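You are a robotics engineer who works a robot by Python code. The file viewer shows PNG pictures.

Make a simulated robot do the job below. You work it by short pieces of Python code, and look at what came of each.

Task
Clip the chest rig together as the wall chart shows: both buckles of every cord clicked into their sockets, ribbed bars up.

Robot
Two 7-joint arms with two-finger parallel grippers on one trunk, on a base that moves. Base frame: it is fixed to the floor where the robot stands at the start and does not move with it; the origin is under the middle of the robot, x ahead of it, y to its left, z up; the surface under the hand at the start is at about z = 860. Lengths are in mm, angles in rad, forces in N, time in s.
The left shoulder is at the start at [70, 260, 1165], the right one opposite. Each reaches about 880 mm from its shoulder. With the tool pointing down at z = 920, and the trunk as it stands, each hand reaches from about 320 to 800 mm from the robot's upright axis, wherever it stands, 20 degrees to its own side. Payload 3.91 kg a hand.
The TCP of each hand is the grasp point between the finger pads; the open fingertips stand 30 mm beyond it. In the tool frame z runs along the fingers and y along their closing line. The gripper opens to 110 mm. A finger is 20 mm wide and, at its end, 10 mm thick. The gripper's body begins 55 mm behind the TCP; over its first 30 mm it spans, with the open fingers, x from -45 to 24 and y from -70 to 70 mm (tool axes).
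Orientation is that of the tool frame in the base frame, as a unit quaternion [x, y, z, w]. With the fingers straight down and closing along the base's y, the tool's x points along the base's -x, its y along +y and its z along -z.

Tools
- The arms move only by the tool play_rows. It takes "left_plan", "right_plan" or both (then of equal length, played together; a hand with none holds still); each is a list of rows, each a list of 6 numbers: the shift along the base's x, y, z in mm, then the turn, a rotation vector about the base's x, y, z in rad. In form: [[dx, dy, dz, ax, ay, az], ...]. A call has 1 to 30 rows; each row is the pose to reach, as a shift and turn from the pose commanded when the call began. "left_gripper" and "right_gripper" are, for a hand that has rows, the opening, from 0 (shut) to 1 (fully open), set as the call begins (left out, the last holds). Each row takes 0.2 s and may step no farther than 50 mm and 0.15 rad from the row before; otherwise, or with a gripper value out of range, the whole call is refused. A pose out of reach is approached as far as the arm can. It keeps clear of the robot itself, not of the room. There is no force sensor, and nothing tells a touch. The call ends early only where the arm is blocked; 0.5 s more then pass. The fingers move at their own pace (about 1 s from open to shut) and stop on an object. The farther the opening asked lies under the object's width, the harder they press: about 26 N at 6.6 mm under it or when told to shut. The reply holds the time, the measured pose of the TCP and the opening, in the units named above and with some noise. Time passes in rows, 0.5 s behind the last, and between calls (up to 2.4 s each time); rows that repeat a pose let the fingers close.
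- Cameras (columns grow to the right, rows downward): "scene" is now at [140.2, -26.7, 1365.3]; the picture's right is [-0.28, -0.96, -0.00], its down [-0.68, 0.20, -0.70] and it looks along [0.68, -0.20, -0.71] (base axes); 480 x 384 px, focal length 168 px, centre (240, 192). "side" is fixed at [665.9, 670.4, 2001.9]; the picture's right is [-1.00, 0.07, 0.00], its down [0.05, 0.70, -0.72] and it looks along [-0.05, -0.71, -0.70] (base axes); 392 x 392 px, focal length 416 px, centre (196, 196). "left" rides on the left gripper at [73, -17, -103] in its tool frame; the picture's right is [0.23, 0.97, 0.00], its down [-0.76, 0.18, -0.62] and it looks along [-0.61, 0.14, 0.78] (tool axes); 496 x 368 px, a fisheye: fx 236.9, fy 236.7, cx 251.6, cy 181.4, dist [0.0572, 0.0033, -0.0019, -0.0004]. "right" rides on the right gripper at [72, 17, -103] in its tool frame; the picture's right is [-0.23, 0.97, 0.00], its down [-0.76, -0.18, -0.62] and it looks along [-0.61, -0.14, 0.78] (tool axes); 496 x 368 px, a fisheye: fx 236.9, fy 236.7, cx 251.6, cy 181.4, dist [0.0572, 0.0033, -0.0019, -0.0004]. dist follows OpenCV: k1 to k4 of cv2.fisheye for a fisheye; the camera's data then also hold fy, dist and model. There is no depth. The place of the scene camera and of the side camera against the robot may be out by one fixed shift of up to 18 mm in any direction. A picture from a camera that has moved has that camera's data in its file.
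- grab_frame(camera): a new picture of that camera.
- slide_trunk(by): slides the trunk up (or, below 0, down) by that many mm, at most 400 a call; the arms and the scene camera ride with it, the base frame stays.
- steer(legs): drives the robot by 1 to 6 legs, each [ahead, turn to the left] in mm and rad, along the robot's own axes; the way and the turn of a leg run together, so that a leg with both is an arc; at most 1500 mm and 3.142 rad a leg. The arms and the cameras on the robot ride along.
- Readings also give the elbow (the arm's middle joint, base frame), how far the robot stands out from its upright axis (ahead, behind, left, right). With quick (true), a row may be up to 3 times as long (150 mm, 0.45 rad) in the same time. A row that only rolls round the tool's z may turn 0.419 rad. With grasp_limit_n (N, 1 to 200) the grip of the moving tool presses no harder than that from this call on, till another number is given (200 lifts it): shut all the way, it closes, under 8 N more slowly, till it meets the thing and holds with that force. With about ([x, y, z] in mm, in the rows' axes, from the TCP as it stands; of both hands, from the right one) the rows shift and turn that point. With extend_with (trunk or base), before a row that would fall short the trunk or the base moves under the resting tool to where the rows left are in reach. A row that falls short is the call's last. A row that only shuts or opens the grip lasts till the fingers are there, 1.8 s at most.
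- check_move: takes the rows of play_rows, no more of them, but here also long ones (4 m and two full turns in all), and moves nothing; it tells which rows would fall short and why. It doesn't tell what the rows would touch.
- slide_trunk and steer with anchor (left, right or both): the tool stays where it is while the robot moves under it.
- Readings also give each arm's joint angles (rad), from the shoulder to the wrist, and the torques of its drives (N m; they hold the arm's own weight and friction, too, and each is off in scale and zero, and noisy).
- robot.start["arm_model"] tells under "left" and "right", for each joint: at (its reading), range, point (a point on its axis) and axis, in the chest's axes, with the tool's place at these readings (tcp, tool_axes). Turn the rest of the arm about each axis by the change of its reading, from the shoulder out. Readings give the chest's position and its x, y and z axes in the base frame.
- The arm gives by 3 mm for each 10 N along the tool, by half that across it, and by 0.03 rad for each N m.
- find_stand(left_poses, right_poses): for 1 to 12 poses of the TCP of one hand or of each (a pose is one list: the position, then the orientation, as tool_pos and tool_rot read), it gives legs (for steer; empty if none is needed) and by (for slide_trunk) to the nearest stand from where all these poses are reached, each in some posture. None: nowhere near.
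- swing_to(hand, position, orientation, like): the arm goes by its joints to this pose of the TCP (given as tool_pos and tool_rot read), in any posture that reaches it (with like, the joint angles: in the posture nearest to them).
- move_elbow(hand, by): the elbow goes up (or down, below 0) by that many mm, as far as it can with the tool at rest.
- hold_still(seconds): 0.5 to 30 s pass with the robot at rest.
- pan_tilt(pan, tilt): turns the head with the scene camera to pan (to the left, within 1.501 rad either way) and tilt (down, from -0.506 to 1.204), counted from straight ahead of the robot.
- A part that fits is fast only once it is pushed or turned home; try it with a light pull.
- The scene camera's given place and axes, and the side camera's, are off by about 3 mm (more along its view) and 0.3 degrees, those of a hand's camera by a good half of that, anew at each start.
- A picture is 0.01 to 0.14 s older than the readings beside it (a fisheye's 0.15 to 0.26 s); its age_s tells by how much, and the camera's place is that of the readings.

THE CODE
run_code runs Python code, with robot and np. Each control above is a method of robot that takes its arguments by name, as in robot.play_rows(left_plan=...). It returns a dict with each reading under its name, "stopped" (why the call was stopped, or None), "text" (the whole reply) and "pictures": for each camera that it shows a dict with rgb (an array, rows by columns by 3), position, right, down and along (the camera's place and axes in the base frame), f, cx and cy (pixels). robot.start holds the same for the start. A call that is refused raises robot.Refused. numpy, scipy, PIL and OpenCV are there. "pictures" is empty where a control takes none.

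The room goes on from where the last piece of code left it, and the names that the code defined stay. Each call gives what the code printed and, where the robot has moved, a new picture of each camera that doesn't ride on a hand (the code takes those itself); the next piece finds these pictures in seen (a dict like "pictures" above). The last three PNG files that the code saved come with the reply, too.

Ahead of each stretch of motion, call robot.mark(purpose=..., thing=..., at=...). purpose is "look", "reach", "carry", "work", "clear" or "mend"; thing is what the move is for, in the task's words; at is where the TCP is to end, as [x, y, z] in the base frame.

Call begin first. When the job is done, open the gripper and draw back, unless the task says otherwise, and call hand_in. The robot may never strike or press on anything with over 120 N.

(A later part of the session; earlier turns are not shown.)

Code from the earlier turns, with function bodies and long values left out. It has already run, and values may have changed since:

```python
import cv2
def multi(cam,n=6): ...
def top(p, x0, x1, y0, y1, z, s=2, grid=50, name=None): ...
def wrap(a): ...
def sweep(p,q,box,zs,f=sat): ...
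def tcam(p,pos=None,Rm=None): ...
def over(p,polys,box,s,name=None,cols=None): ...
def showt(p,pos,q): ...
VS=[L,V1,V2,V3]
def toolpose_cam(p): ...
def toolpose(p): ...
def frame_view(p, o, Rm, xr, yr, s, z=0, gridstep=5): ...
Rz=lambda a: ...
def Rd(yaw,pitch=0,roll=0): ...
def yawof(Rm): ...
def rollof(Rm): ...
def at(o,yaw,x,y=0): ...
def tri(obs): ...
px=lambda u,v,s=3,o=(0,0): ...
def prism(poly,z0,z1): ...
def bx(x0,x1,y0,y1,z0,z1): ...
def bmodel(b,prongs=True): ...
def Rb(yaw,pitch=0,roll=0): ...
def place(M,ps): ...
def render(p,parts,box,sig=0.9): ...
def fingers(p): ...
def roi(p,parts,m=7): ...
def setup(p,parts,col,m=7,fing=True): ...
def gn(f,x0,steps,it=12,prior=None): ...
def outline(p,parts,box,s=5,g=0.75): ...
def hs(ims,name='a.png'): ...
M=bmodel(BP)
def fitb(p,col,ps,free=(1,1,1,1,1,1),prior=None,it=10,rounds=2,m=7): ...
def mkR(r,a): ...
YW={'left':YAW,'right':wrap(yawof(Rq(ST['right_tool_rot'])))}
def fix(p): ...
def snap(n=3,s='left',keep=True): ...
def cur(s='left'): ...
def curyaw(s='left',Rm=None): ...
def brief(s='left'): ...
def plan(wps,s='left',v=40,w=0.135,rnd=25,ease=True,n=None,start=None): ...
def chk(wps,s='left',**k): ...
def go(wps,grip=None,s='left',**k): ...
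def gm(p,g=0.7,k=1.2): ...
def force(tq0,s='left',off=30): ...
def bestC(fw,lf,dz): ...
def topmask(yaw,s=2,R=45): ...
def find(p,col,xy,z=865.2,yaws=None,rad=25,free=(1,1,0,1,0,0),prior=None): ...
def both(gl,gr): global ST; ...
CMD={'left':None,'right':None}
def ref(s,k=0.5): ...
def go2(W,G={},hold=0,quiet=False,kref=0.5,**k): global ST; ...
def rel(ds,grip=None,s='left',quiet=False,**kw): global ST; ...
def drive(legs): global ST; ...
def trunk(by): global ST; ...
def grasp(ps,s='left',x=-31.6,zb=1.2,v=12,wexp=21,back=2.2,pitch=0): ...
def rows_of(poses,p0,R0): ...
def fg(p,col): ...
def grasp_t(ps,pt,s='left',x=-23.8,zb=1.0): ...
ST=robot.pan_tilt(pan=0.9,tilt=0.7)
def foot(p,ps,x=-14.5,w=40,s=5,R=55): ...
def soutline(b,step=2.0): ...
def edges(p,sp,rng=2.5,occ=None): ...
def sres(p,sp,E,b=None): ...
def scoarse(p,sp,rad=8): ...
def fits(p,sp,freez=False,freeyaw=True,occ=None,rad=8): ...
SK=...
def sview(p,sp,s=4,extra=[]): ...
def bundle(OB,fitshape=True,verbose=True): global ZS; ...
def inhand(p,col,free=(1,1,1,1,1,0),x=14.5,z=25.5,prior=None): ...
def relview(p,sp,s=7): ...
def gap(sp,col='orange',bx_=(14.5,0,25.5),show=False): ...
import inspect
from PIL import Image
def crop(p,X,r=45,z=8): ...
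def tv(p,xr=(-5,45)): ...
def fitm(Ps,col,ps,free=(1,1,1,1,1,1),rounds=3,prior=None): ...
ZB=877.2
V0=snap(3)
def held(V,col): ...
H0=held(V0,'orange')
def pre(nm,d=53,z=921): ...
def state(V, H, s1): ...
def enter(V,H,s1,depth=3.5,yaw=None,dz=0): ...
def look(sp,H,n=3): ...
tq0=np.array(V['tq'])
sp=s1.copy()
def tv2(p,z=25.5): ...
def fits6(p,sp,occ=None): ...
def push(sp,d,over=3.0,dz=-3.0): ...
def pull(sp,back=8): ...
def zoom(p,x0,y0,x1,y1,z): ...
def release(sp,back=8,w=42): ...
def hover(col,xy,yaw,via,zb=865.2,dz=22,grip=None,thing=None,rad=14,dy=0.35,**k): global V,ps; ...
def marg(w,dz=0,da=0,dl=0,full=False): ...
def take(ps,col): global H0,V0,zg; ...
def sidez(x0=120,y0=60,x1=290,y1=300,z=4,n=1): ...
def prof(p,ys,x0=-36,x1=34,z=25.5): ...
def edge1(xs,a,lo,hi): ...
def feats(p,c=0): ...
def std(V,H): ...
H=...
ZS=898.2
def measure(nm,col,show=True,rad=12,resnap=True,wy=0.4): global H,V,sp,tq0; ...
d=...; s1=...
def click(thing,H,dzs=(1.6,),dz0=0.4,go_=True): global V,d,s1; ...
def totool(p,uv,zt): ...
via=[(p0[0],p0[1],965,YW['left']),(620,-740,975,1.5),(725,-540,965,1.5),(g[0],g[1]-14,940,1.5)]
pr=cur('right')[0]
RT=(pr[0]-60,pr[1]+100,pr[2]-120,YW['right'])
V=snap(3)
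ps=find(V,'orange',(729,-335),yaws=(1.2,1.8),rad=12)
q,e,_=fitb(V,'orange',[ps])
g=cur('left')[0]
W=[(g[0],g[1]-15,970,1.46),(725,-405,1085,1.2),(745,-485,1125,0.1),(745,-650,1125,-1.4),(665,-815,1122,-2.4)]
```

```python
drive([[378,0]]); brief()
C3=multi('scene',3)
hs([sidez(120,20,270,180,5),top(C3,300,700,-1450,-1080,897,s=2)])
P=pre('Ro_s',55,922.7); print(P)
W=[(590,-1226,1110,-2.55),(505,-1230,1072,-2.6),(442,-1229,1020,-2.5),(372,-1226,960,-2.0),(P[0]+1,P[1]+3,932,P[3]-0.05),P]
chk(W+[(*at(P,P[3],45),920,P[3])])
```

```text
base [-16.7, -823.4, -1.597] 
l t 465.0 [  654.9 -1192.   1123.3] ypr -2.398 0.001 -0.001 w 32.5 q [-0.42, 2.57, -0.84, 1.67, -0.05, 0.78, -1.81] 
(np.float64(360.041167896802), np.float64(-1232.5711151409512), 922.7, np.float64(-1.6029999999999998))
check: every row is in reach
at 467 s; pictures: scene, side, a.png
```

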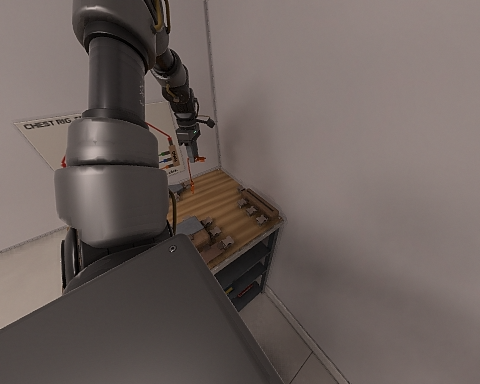

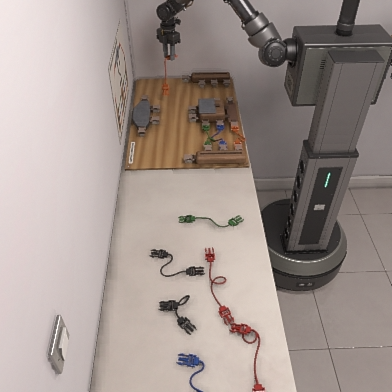

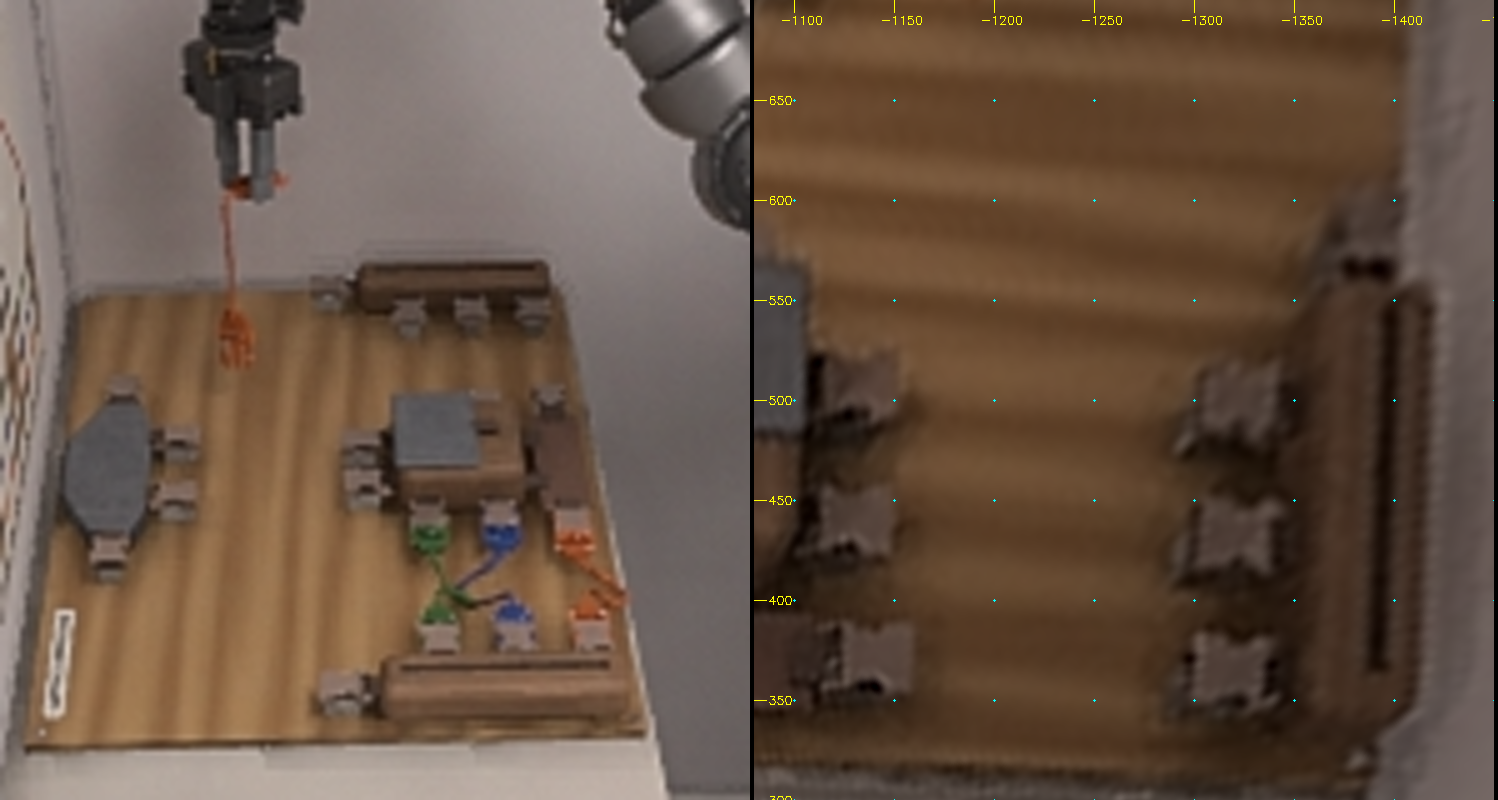

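```python
go(W,v=30,rnd=50)
ok=measure('Ro_s','orange'); print(ok)
if ok: click('orange cord buckle into the right strap socket',H)
```

```text
l t 473.4 [  360.4 -1234.2   921.7] ypr -1.602 -0.002 0.004 w 32.2 q [-0.98, 2.4, 0.29, 2.18, -0.64, -0.05, -0.45] 
  held o [14.46 -0.04 26.13] tip [42.45 -0.62 26.  ] dyaw 0.021 pitch 0.004 err 0.061
  feats [ 28.2  -4.1 -31.4  32.3  27.3]
 socket [  358.101 -1290.598   898.805    -1.596] free z 899.9 e 0.25 n 35 tcp [  360.4 -1234.2   921.7] cmd [  360.  -1232.6   922.7] tip [-14.1   1.1  -1.7]
True
  tip in socket [-14.08   1.05  -1.68] dyaw -0.020
  tip in socket [-2.74  0.59  1.36] face at -30.7 tcp z 924.9 cmd 924.8 pitch -0.012 sz 898.5 F [ 8.9 -0.5 -0.2] e 0.18
  tip in socket [-2.71  0.74  1.44] face at -30.7 tcp z 925.0 cmd 926.4 pitch -0.013 sz 898.5 F [7.6 0.4 2.6] e 0.19
NOT IN
at 475 s; pictures: scene, side, b.png, a.png
```

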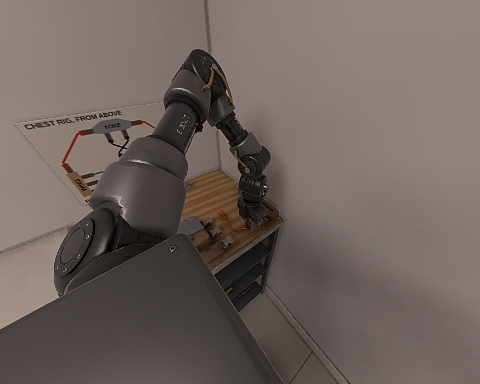

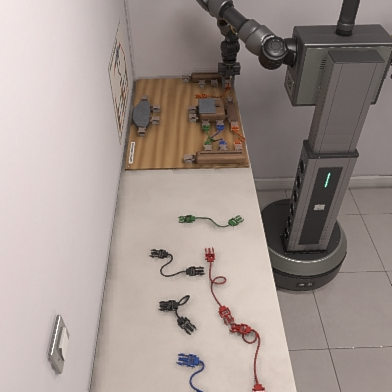

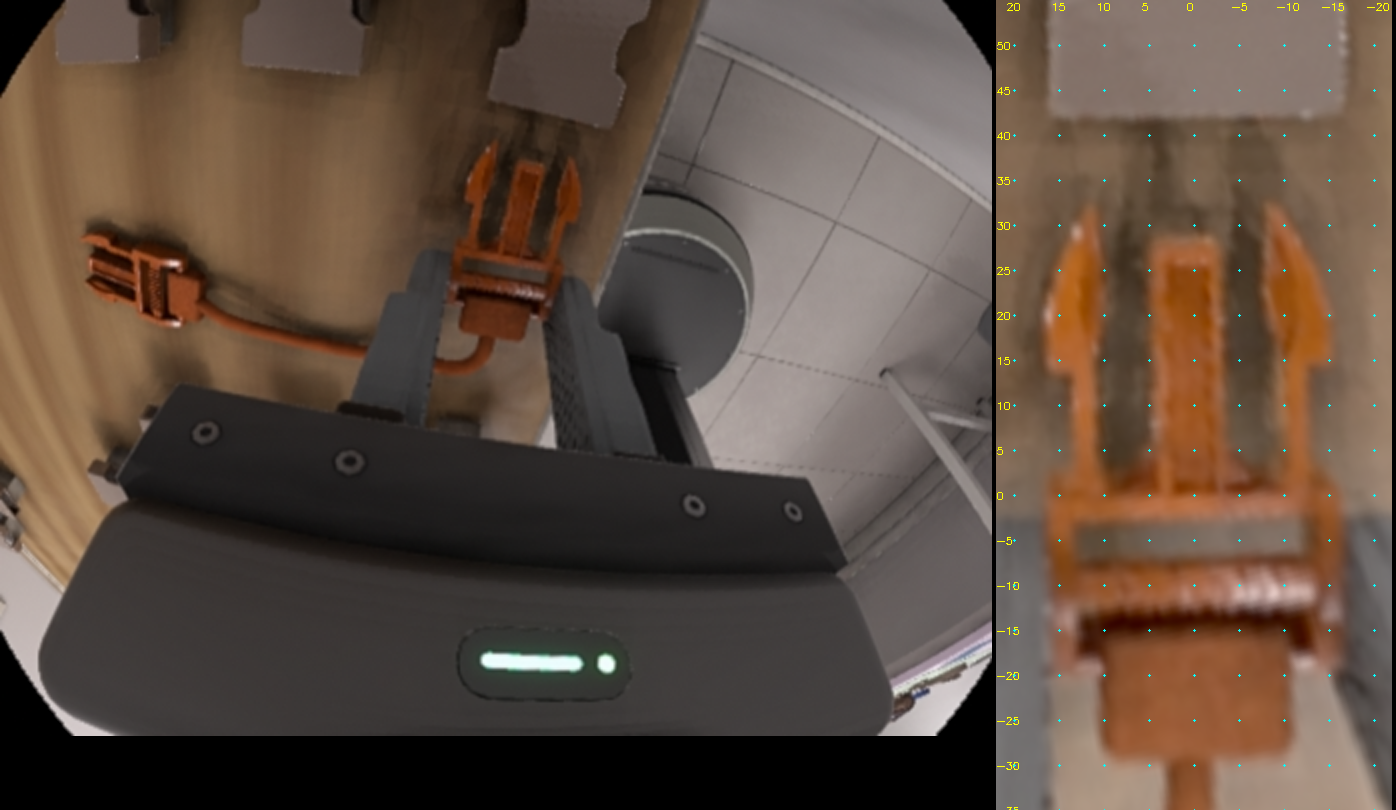

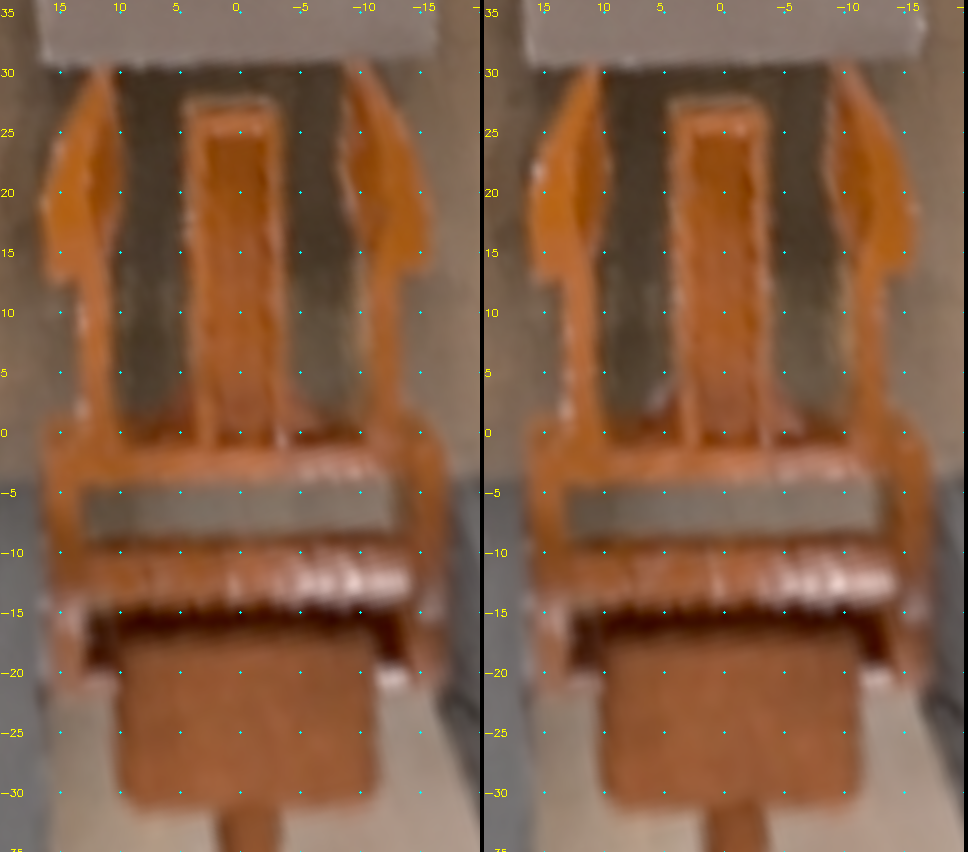

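```python
f=Rz(sp[3])[:,0]
rel([-f*1+[0,0,-1.5],-f*1+[0,0,-2.6],-f*1+[0,0,-3.4],-f*0.8+[0,0,-4.1],-f*0.5+[0,0,-4.7]],quiet=True)
click('orange cord buckle into the right strap socket',H,dzs=(-1.5,),go_=False)
```

```text
tip in socket [ 2.47 -0.32 -2.89] face at -25.5 tcp z 921.1 cmd 921.7 pitch -0.000 sz 899.5 F [ 0.  -0.2  0.2] e 0.16
  tip in socket [28.63  0.03 -3.59] face at 0.6 tcp z 919.2 cmd 920.2 pitch -0.007 sz 898.0 F [7.2 2.4 3.4] e 0.15
  tip in socket [28.73 -0.03 -3.02] face at 0.7 tcp z 919.2 cmd 920.2 pitch 0.009 sz 898.1 F [-8.8  1.4  6.8] e 0.12
HOLDS
at 479 s; pictures: scene, side, a.png
```

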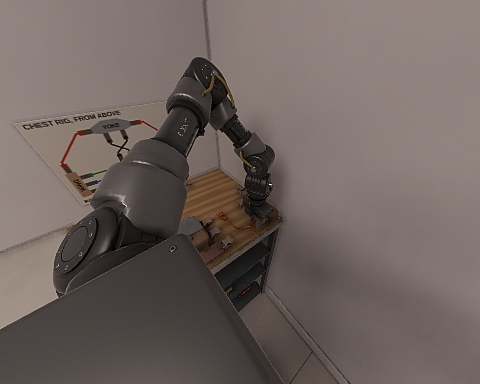

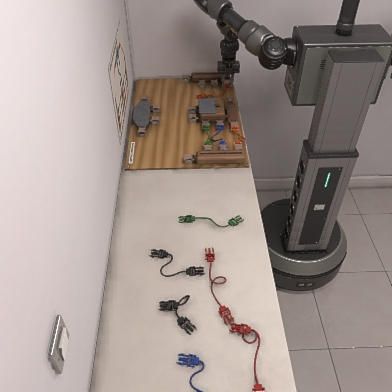

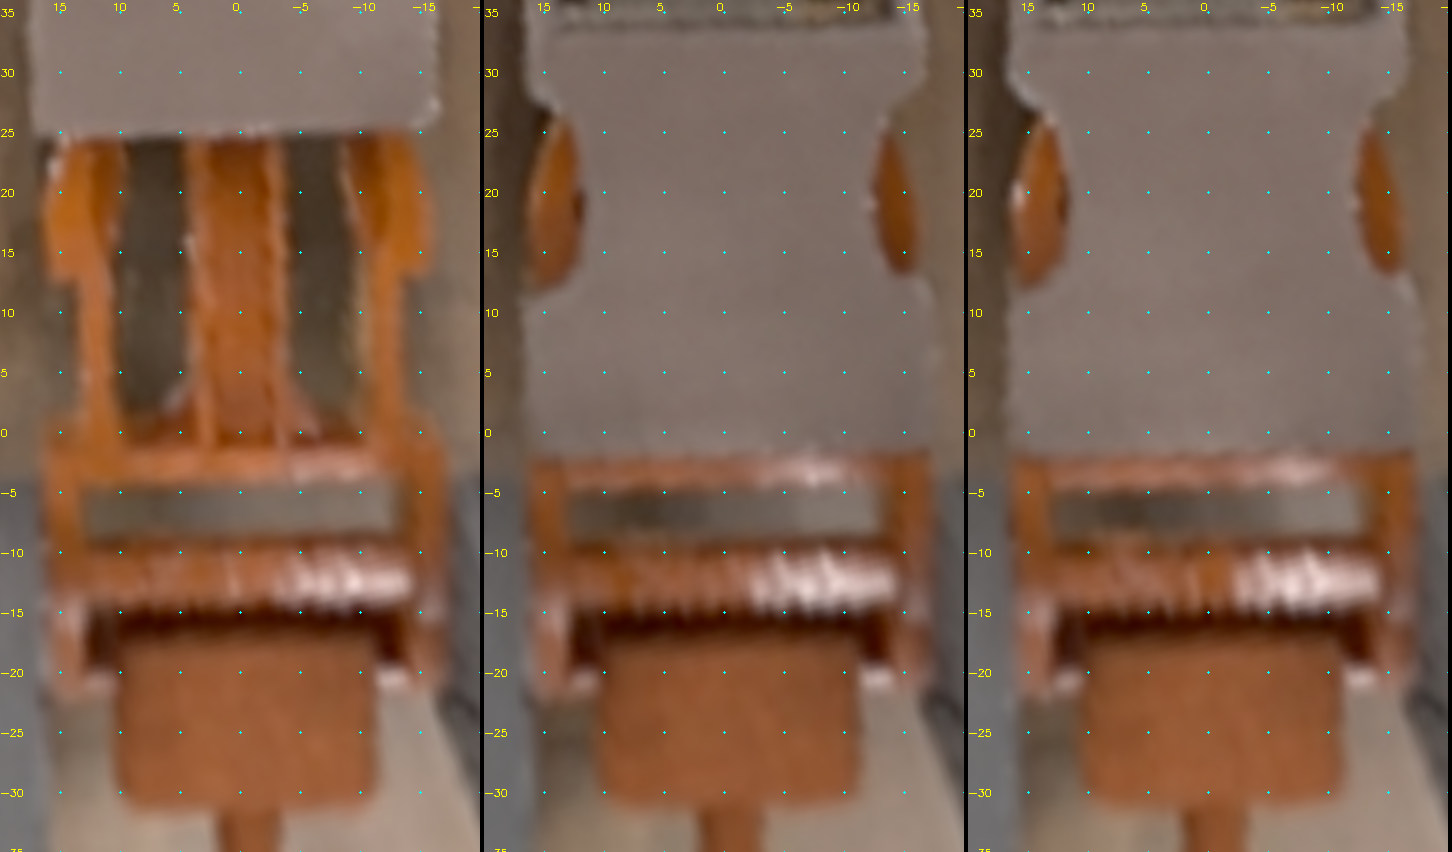

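```python
def lip(p,c=0):
    xs,a=prof(p,c+np.r_[np.arange(-7.5,-5.4,0.5),np.arange(5.5,7.6,0.5)],x1=40); return round(edge1(xs,a,22,36)-(feats(p,c)[1]+4.2),2)
print([(i,lip(VS[i])) for i in (75,78,81,89,90,91,112,len(VS)-5,len(VS)-4)])
def measure(nm,col,show=True,rad=12,resnap=True,wy=0.4,zoff=0):
    global V,H,sp,tq0
    if resnap: V=snap(4); V['wood']=True
    H=std(V,held(V,col)); L=feats(V,-H['o'][1])[4]
    x,y,a=SK[nm]; occ=place(M,H['ps']); s1,E,e=fits(V,np.r_[x,y,ZS,a],freez=True,occ=occ,rad=rad); z1=s1[2]; t=V['tcp'][2]
    zest=0.45*t+0.3*CMD['left'][0][2]+0.25*(898.6+t-np.clip(z1,895,902)); goal=922.7+1.3*(np.clip(L,27,28.2)-27.65)+zoff
    s1[2]=t-24.5-(zest-goal); s1,E,e=fits(V,s1,occ=occ,rad=3)
    tq0=np.array(V['tq']); sp=s1.copy(); sp[3]=a+wy*wrap(s1[3]-a); dd=state(V,H,sp)
    print(' socket',s1.round(3),'free z %.1f e %.2f n %d'%(z1,e,E[0].sum()),'tcp',V['tcp'].round(1),'cmd',CMD['left'][0].round(1),'goal %.1f'%goal,'tip',dd.round(1))
    if show: hs([cv2.resize(np.clip(V['rgb'],0,255).astype(np.uint8),None,fx=2,fy=2,interpolation=cv2.INTER_CUBIC),tv(V,(-35,55))],'b.png')
    return abs(dd[1])<5 and abs(dd[2])<3 and -17<dd[0]<-5 and e<0.4 and E[0].sum()>25 and 27.1<L<28.3
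def click(thing,H,tries=2,dz0=0,go_=True):
    global V,d,s1
    robot.mark(purpose='work',thing=thing,at=[*at(sp,sp[3],-14.3),920])
    ims=[]
    if go_: enter(V,H,sp,depth=3.7,dz=dz0)
    V,s1,d=look(sp,H); ims.append(tv2(V))
    for k in range(tries):
        if d[0]>-1.3: break
        l=lip(V,-H['o'][1]); z=-2.4 if l>30.1 else 2.0; print('  lip',l,'slide',z)
        rel([(0,0,z*(i+1)/3) for i in range(3)],quiet=True); V,s1,d=look(sp,H); ims=[ims[0],tv2(V)]
    if d[0]<=-1.3: hs(ims); print('NOT IN'); return False
    push(sp,d,over=5.5,dz=float(np.clip(919.7-0.5*(V['tcp'][2]+CMD['left'][0][2]),-4,-1.0))); V,s1,d=look(sp,H); ims=[ims[-1],tv2(V)]
    if d[0]<27.9: hs(ims); print('NOT HOME'); return False
    pull(sp,10); V,s1,d=look(sp,H); ims.append(tv2(V)); hs(ims); print('HOLDS' if d[0]>27.5 else 'CAME OUT'); return d[0]>27.5
q=find(V,'orange',(497,-1218),z=ZB,yaws=(-0.8,0.7),rad=35)
g=at(q,q[3],-14.5)
p0=release(sp,back=8)
hover('orange',q[:2],q[3],[(p0[0],p0[1]+4,950,YW['left']),(g[0]-25,g[1]-5,955,q[3]-0.3)],zb=ZB,rnd=25,thing='other buckle of the orange cord')
```

```text
[(75, np.float64(28.7)), (78, np.float64(28.7)), (81, np.float64(29.3)), (89, np.float64(29.4)), (90, np.float64(29.0)), (91, np.float64(29.1)), (112, np.float64(30.8)), (126, np.float64(30.5)), (127, np.float64(30.6))]
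fit [496.201, -1204.875, 877.2, 0.023, 0.0, 0.0] err 0.055
l t 483.4 [  482.  -1206.5   924.7] ypr 0.023 -0.001 -0.005 w 42.4 q [-0.77, 2.02, 0.19, 2.05, -0.88, 0.02, 0.76] 
fit [496.443, -1206.062, 877.2, 0.035, 0.0, 0.0] err 0.073
  6dof [496.453, -1206.277, 878.144, 0.054, 0.083, 0.257] 0.049
at 483 s; pictures: scene, side, a.png
```

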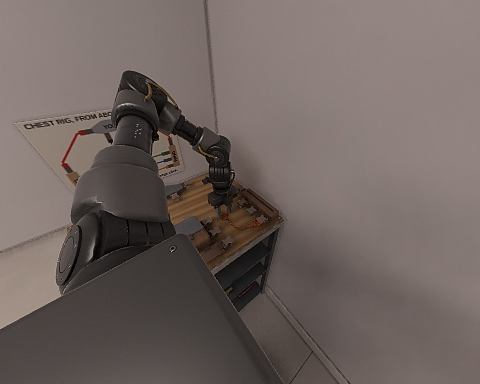

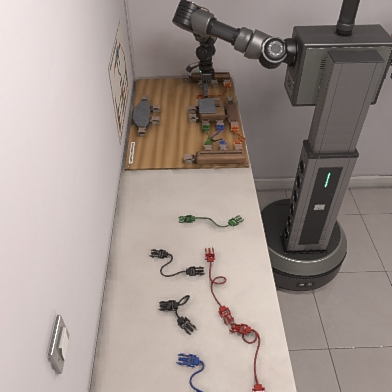

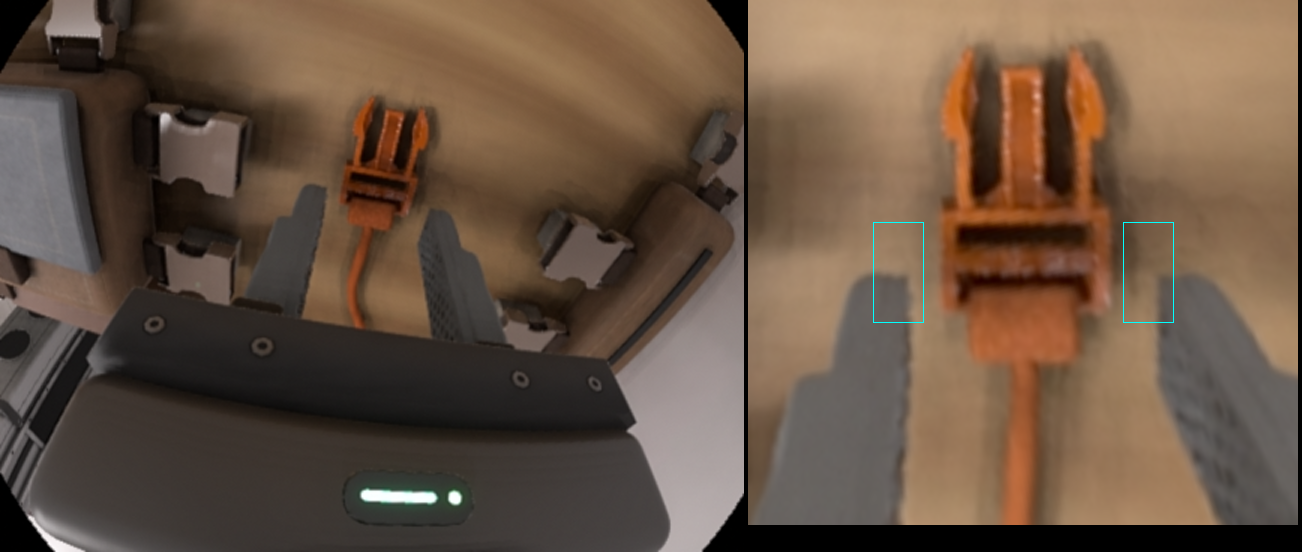

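```python
Vn=snap(10); Vn['wood']=True
def bv(p,ps,g=0.7): return frame_view(gm(p,g,1.2),ps[:3]+[0,0,2],Rz(ps[3]),(-38,36),(-22,22),10,gridstep=0)
hs([bv(Vn,ps),bv(VS[86],np.array([507.85,-827.65,ZB,-0.195])),tv2(VS[112])])
hs([crop(VS[-3],ps[:3]-[5,0,0],40,9),crop(VS[-7],ps[:3]-[5,0,0],40,9)],'b.png')
```

```text
at 483 s; pictures: a.png, b.png
```

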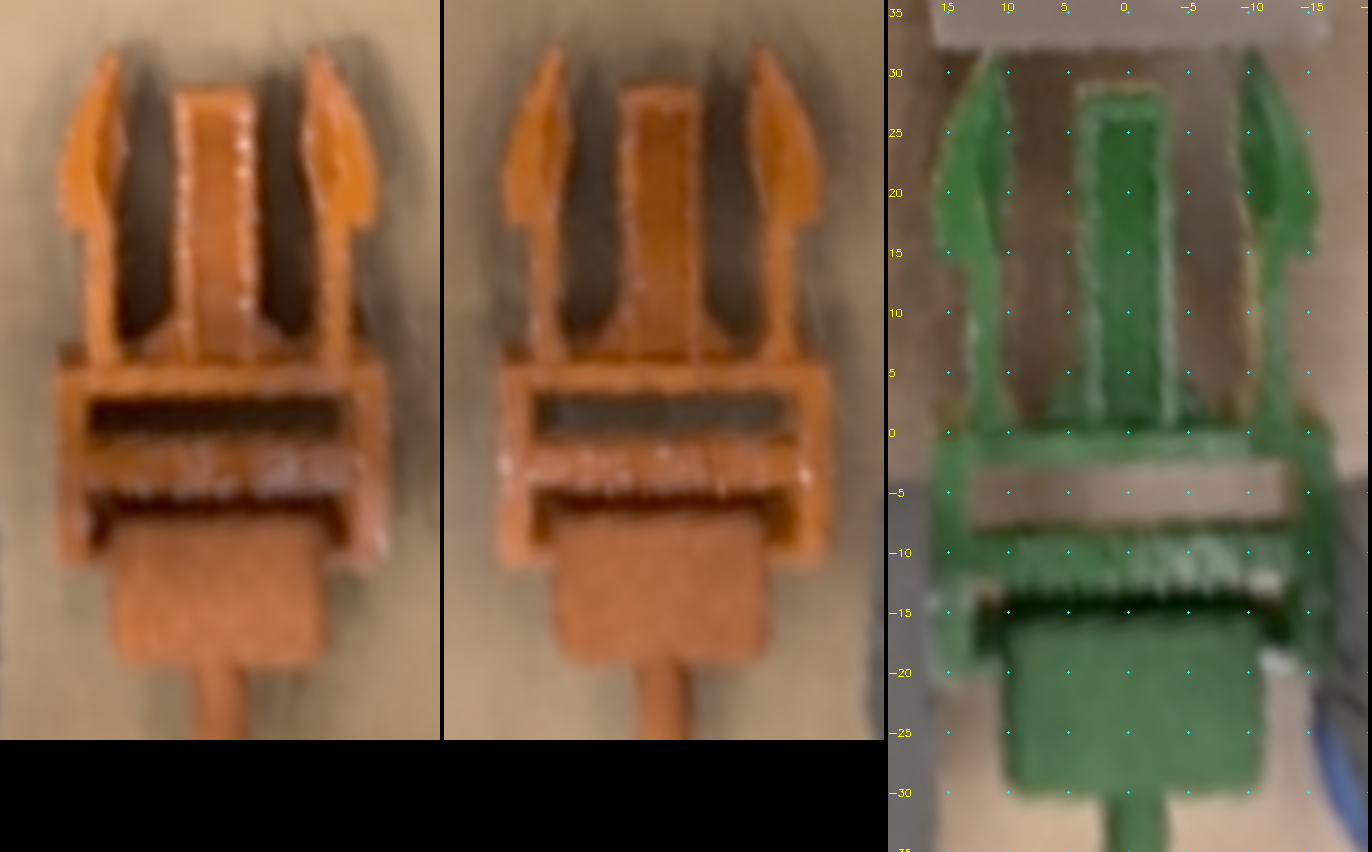

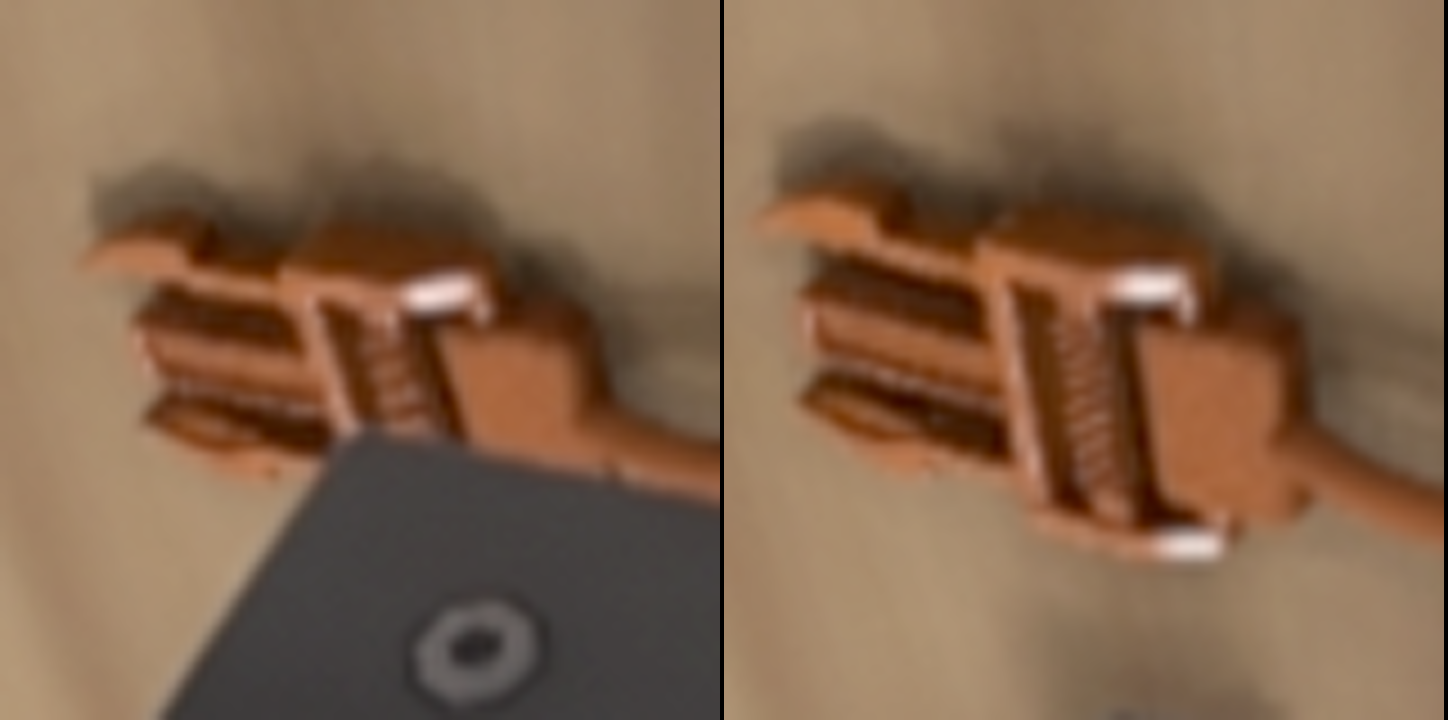

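```python
src=inspect.getsource(measure).replace("922.7+1.3*","922.25+2.0*"); exec(src); SRC_measure=src
ps=np.array([496.2,-1206.2,ZB,0.045,0,0])
take(ps,'orange')
P=pre('Ro_c',54,922.2); print(P)
robot.mark(purpose='carry',thing='other buckle of the orange cord',at=list(P[:3]))
p0=cur('left')[0]
W=[(p0[0]-8,p0[1]-1,930,0.06),(422,-1214,936,0.7),(P[0]+6,P[1]-3,928,P[3]-0.08),P]
if chk(W):
    go(W,rnd=20,v=30)
    if measure('Ro_c','orange'): click('orange cord buckle into the hanger socket',H)
```

```text
l t 485.4 [  480.8 -1206.6   903.6] ypr 0.050 0.001 0.008 w 32.5 q [-0.86, 2.02, 0.21, 2.03, -0.82, -0.03, 0.77] 
  held o [14.35  0.41 25.37] tip [42.3   0.51 23.71] dyaw -0.003 pitch 0.060 err 0.084
  grasp height (bench-equivalent) 891.6 cmd 891.2
(np.float64(361.69665320954687), np.float64(-1208.964635352696), 922.2, np.float64(1.5400000000000003))
check: every row is in reach
l t 488.6 [  361.3 -1209.6   921.8] ypr 1.534 0.000 -0.001 w 32.6 q [-1.03, 2.26, 0.45, 2.26, -0.83, -0.13, 2.69] 
  held o [14.46  0.42 25.1 ] tip [42.41  1.16 26.57] dyaw -0.026 pitch -0.053 err 0.032
  feats [ 27.6  -4.3 -31.9  31.9  27.6]
 socket [  362.554 -1156.244   897.555     1.534] free z 898.7 e 0.14 n 37 tcp [  361.3 -1209.6   921.8] cmd [  361.7 -1209.    922.2] goal 922.1 tip [-11.2  -1.8  -0.2]
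  tip in socket [-11.21  -1.76  -0.24] dyaw 0.030
  tip in socket [ 1.09 -0.63 -0.85] face at -26.9 tcp z 921.4 cmd 922.4 pitch 0.001 sz 897.8 F [0.1 1.  1.1] e 0.16
  tip in socket [28.6  -0.43 -4.07] face at 0.6 tcp z 920.2 cmd 920.2 pitch -0.008 sz 899.4 F [10.7  0.5  0. ] e 0.08
  tip in socket [28.65 -0.48 -4.32] face at 0.6 tcp z 920.2 cmd 920.2 pitch 0.007 sz 900.3 F [-5.7 -1.2 -1.7] e 0.11
HOLDS
at 492 s; pictures: scene, side, b.png, a.png
```

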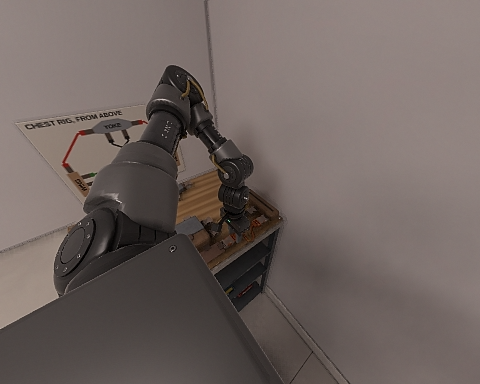

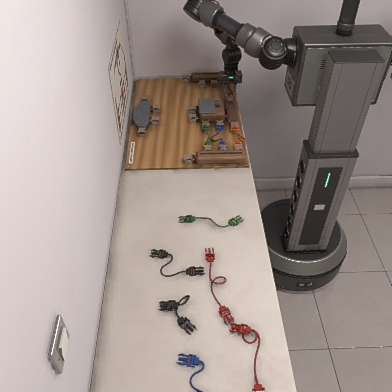

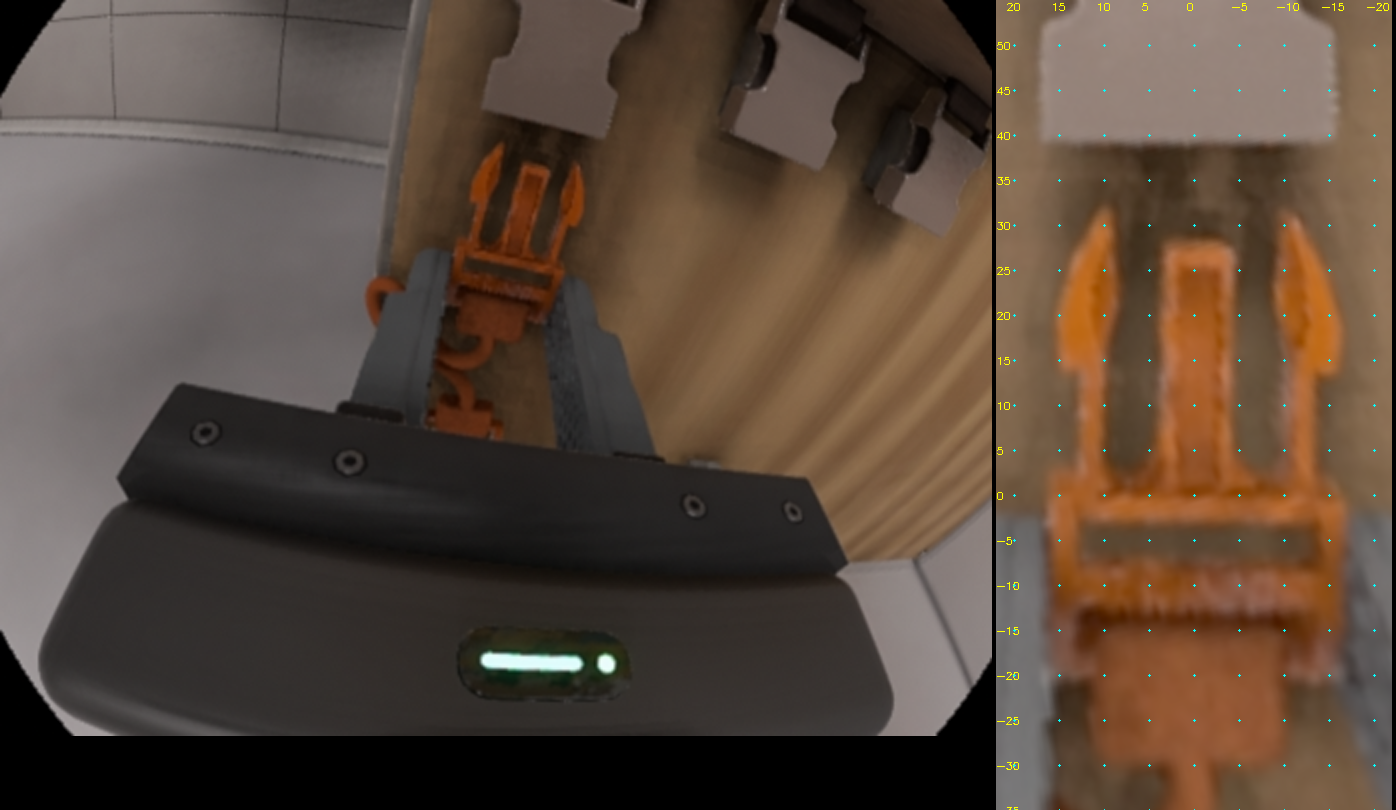

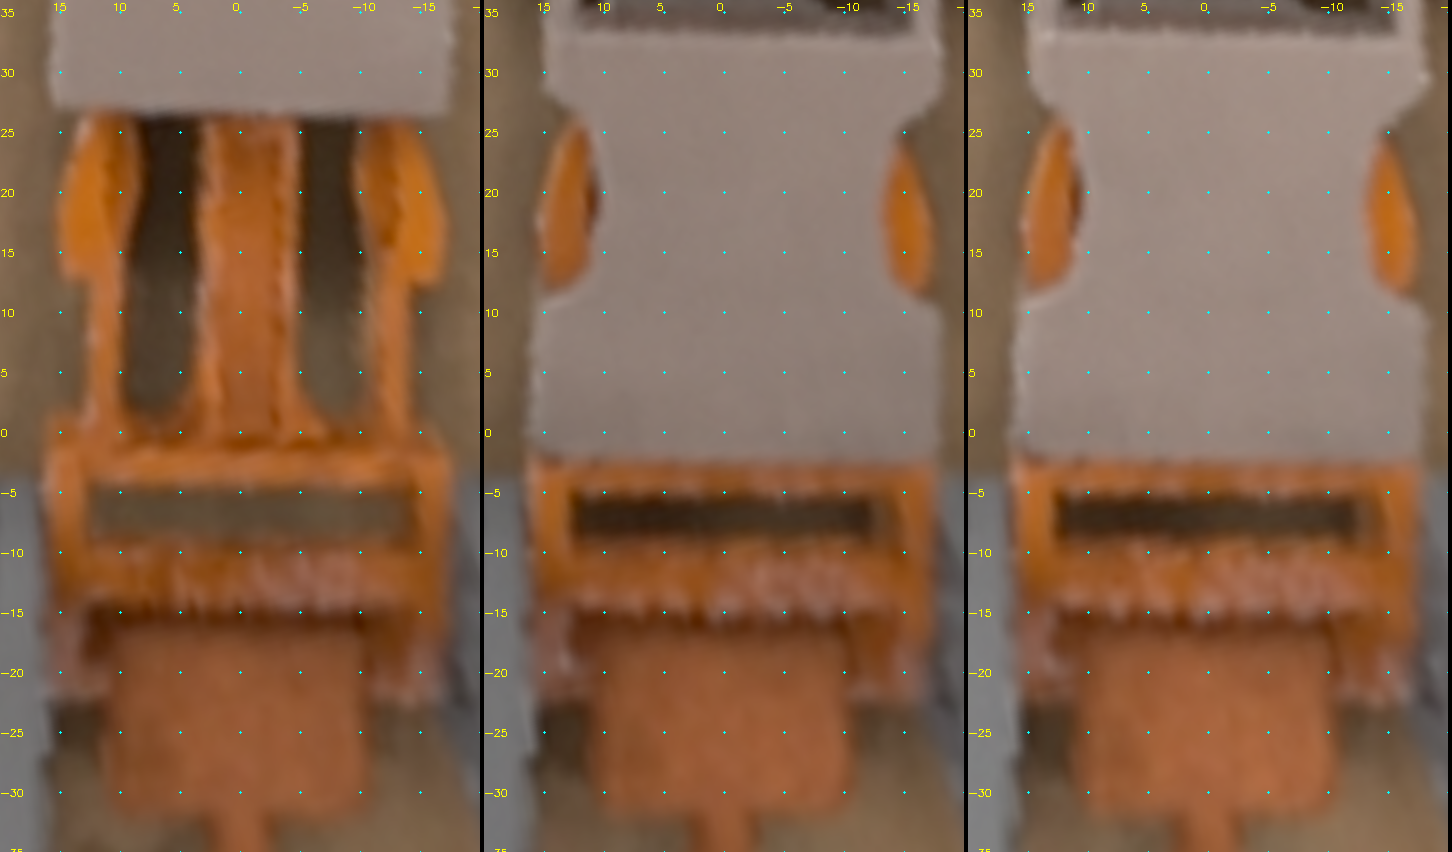

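```python
def ahead(): h=ST['robot x, y, heading'][2]; return np.array([np.cos(h),np.sin(h)])
def fetch(xy,yaw,back,via,z=965,back_=8):
    # let go, put the hand where the drive will bring it over the next buckle, drive back
    g=at(xy,yaw,-14.5); q=g+ahead()*back; p0=cur('left')[0]
    W=[(p0[0],p0[1],975,YW['left'])]+via+[(*q,z,yaw)]
    if not chk(W+[(*q,891,yaw)]): return False
    release(sp,back=back_)
    robot.mark(purpose='reach',thing='next cord buckle',at=[g[0],g[1],891])
    go(W,rnd=45,v=45); drive([[-back,0]]); brief(); return True
if fetch((649,159),-0.2,850,[(560,-1190,990,1.0),(660,-1000,985,0.5),(660,-800,975,0.0)]):
    V=snap(3); Image.fromarray(np.clip(V['rgb'],0,255).astype(np.uint8)).resize((992,736)).save('b.png')
```

```text
check: every row is in reach
l t 497.4 [ 612.7 -687.7  966.1] ypr -0.196 -0.001 0.003 w 42.3 q [0.69, 2.45, -2.31, 1.96, -0.14, 0.26, -0.76] 
base [2.5, 21.4, -1.592] 
l t 501.7 [631.8 168.4 964.5] ypr -0.186 -0.001 0.004 w 42.3 q [0.68, 2.45, -2.31, 1.96, -0.14, 0.26, -0.76]
at 502 s; pictures: scene, side, b.png
```

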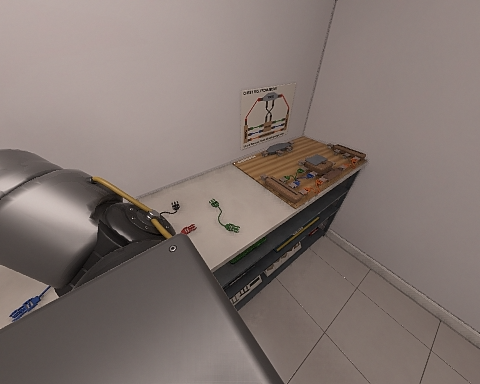

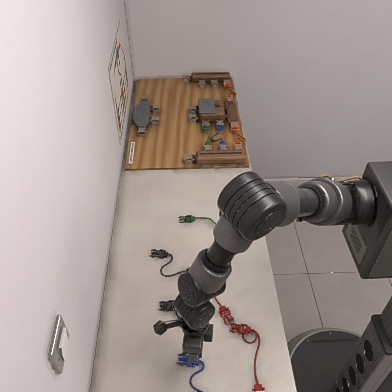

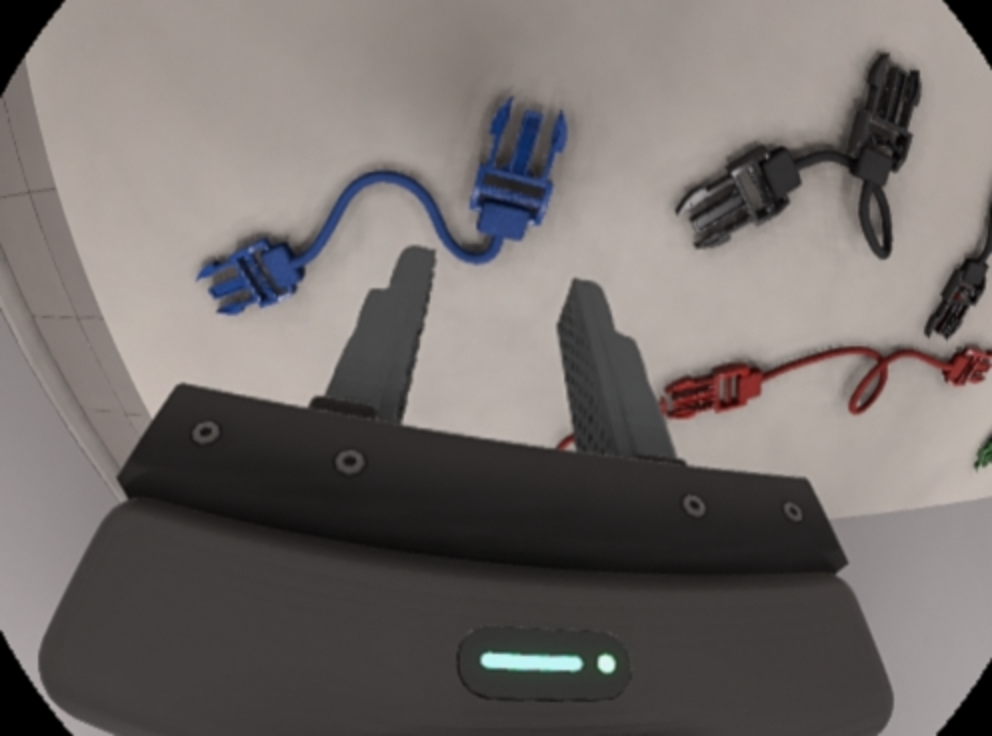

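```python
Vb=V
ps=find(V,'blue',(649,159),yaws=(-0.6,0.2),rad=20)
qk1=find(V,'black',(697,-15),yaws=(-0.4,0.4),rad=20); qk2=find(V,'black',(648,60),yaws=(1.8,2.6),rad=20)
hs([foot(V,ps),foot(V,qk1),foot(V,qk2)])
top(gm(V),420,780,-260,380,865,s=2,name='b.png');
```

```text
fit [649.29, 161.92, 865.2, -0.217, 0.0, 0.0] err 0.018
fit [698.799, -11.216, 865.2, 0.028, 0.0, 0.0] err 0.069
fit [650.214, 57.325, 865.2, 2.227, 0.0, 0.0] err 0.103
at 502 s; pictures: a.png, b.png
```

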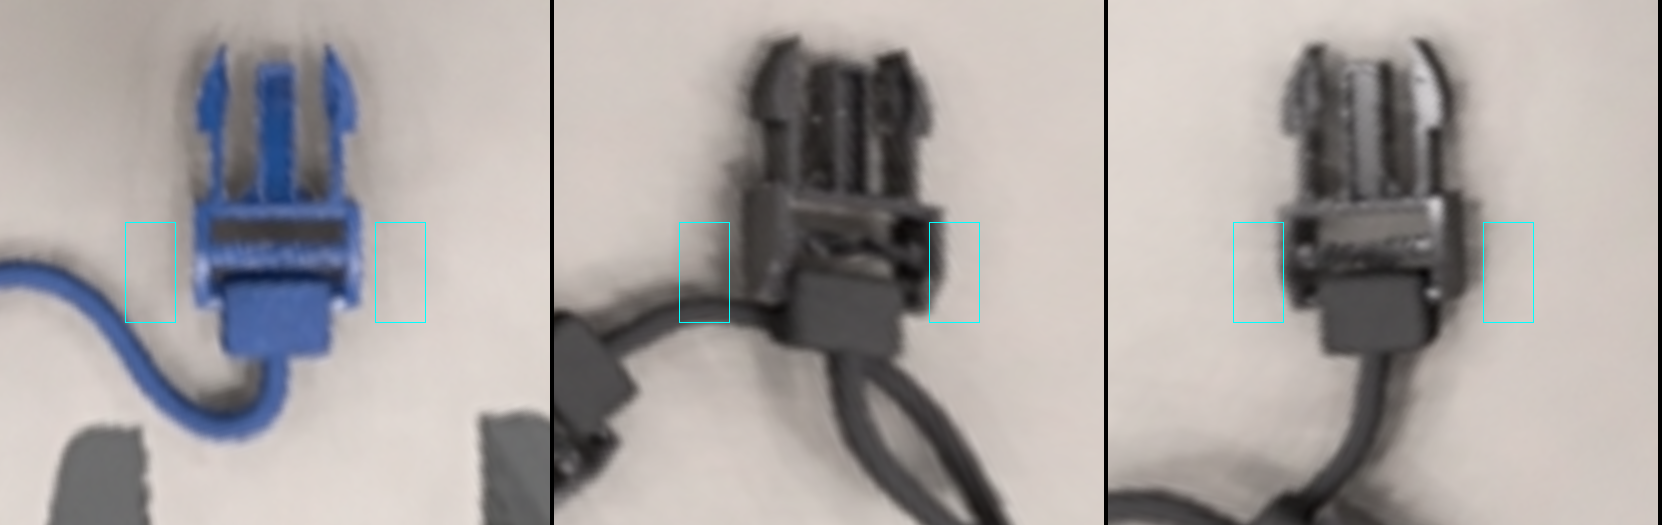

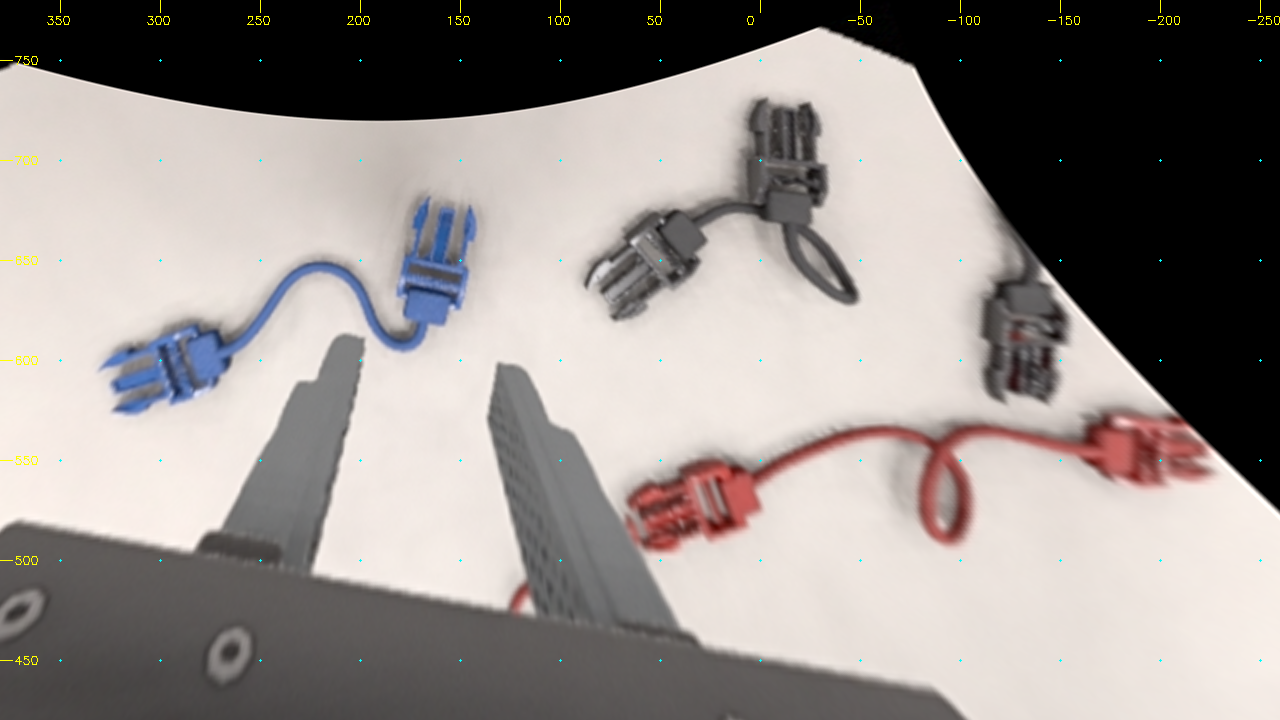

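```python
def grasp(ps,s='left',x=-14.5,zb=1.2,v=14,wexp=32.2,back=0,pitch=0,grip=None):
    y=YW[s]+wrap(ps[3]-YW[s]); z=ps[2]-5.2+30+zb; z0=cur(s)[0][2]; g=at(ps,ps[3],x)
    go([(*g,min(z0-3,z+14),y,pitch),(*g,z,y,pitch)],s=s,v=v if z0-z<35 else 22,rnd=4,quiet=True,kref=1.0,grip=grip)
    dz=cur(s)[0][2]-z
    if dz>2.8: brief(s); raise RuntimeError('too high by %.1f'%dz)
    rel([(0,0,0)],grip=0,s=s)
    if abs(ST[s+'_grip_width']-wexp)>1.2: raise RuntimeError('odd width')
def take(ps,col,grip=None):
    global V0,H0,zg
    grasp(ps,grip=grip)
    V0=snap(4); V0['wood']=ps[2]>870; H0=held(V0,col); zg=V0['tcp'][2]-(ps[2]-865.2); print('  grasp height (bench-equivalent) %.1f cmd %.1f'%(zg,CMD['left'][0][2]-(ps[2]-865.2)),feats(V0,-H0['o'][1]))
take(ps,'blue',grip=38.5)
g=cur('left')[0]; by=ST['robot x, y, heading'][1]
robot.mark(purpose='carry',thing='second blue cord',at=[426,-1236,922])
W=[(g[0],g[1]+5,970,-0.22),(635,190,1070,-0.2),(665,160,1135,-0.4),(765,by-15,1135,-1.1),(768,by-195,1135,-1.65),(690,by-370,1135,-2.4)]
if chk(W):
    go(W,v=32,rnd=60)
    hs([sidez(100,60,280,330,4)])
```

```text
l t 504.5 [634.9 163.1 892. ] ypr -0.215 0.000 -0.002 w 32.1 q [0.87, 2.33, -2.46, 1.88, -0.12, 0.15, -0.78] 
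  held o [ 1.538e+01 -2.000e-02  2.521e+01] tip [43.37  0.08 25.95] dyaw -0.003 pitch -0.027 err 0.028
  grasp height (bench-equivalent) 892.0 cmd 891.2 [ 25.8  -3.  -30.7  28.8  27.7]
check: every row is in reach
l t 510.4 [ 691.2 -343.3 1135.8] ypr -2.397 0.006 0.001 w 32.2 q [-0.43, 2.56, -0.85, 1.6, -0.03, 0.84, -1.81]
at 511 s; pictures: scene, side, a.png
```

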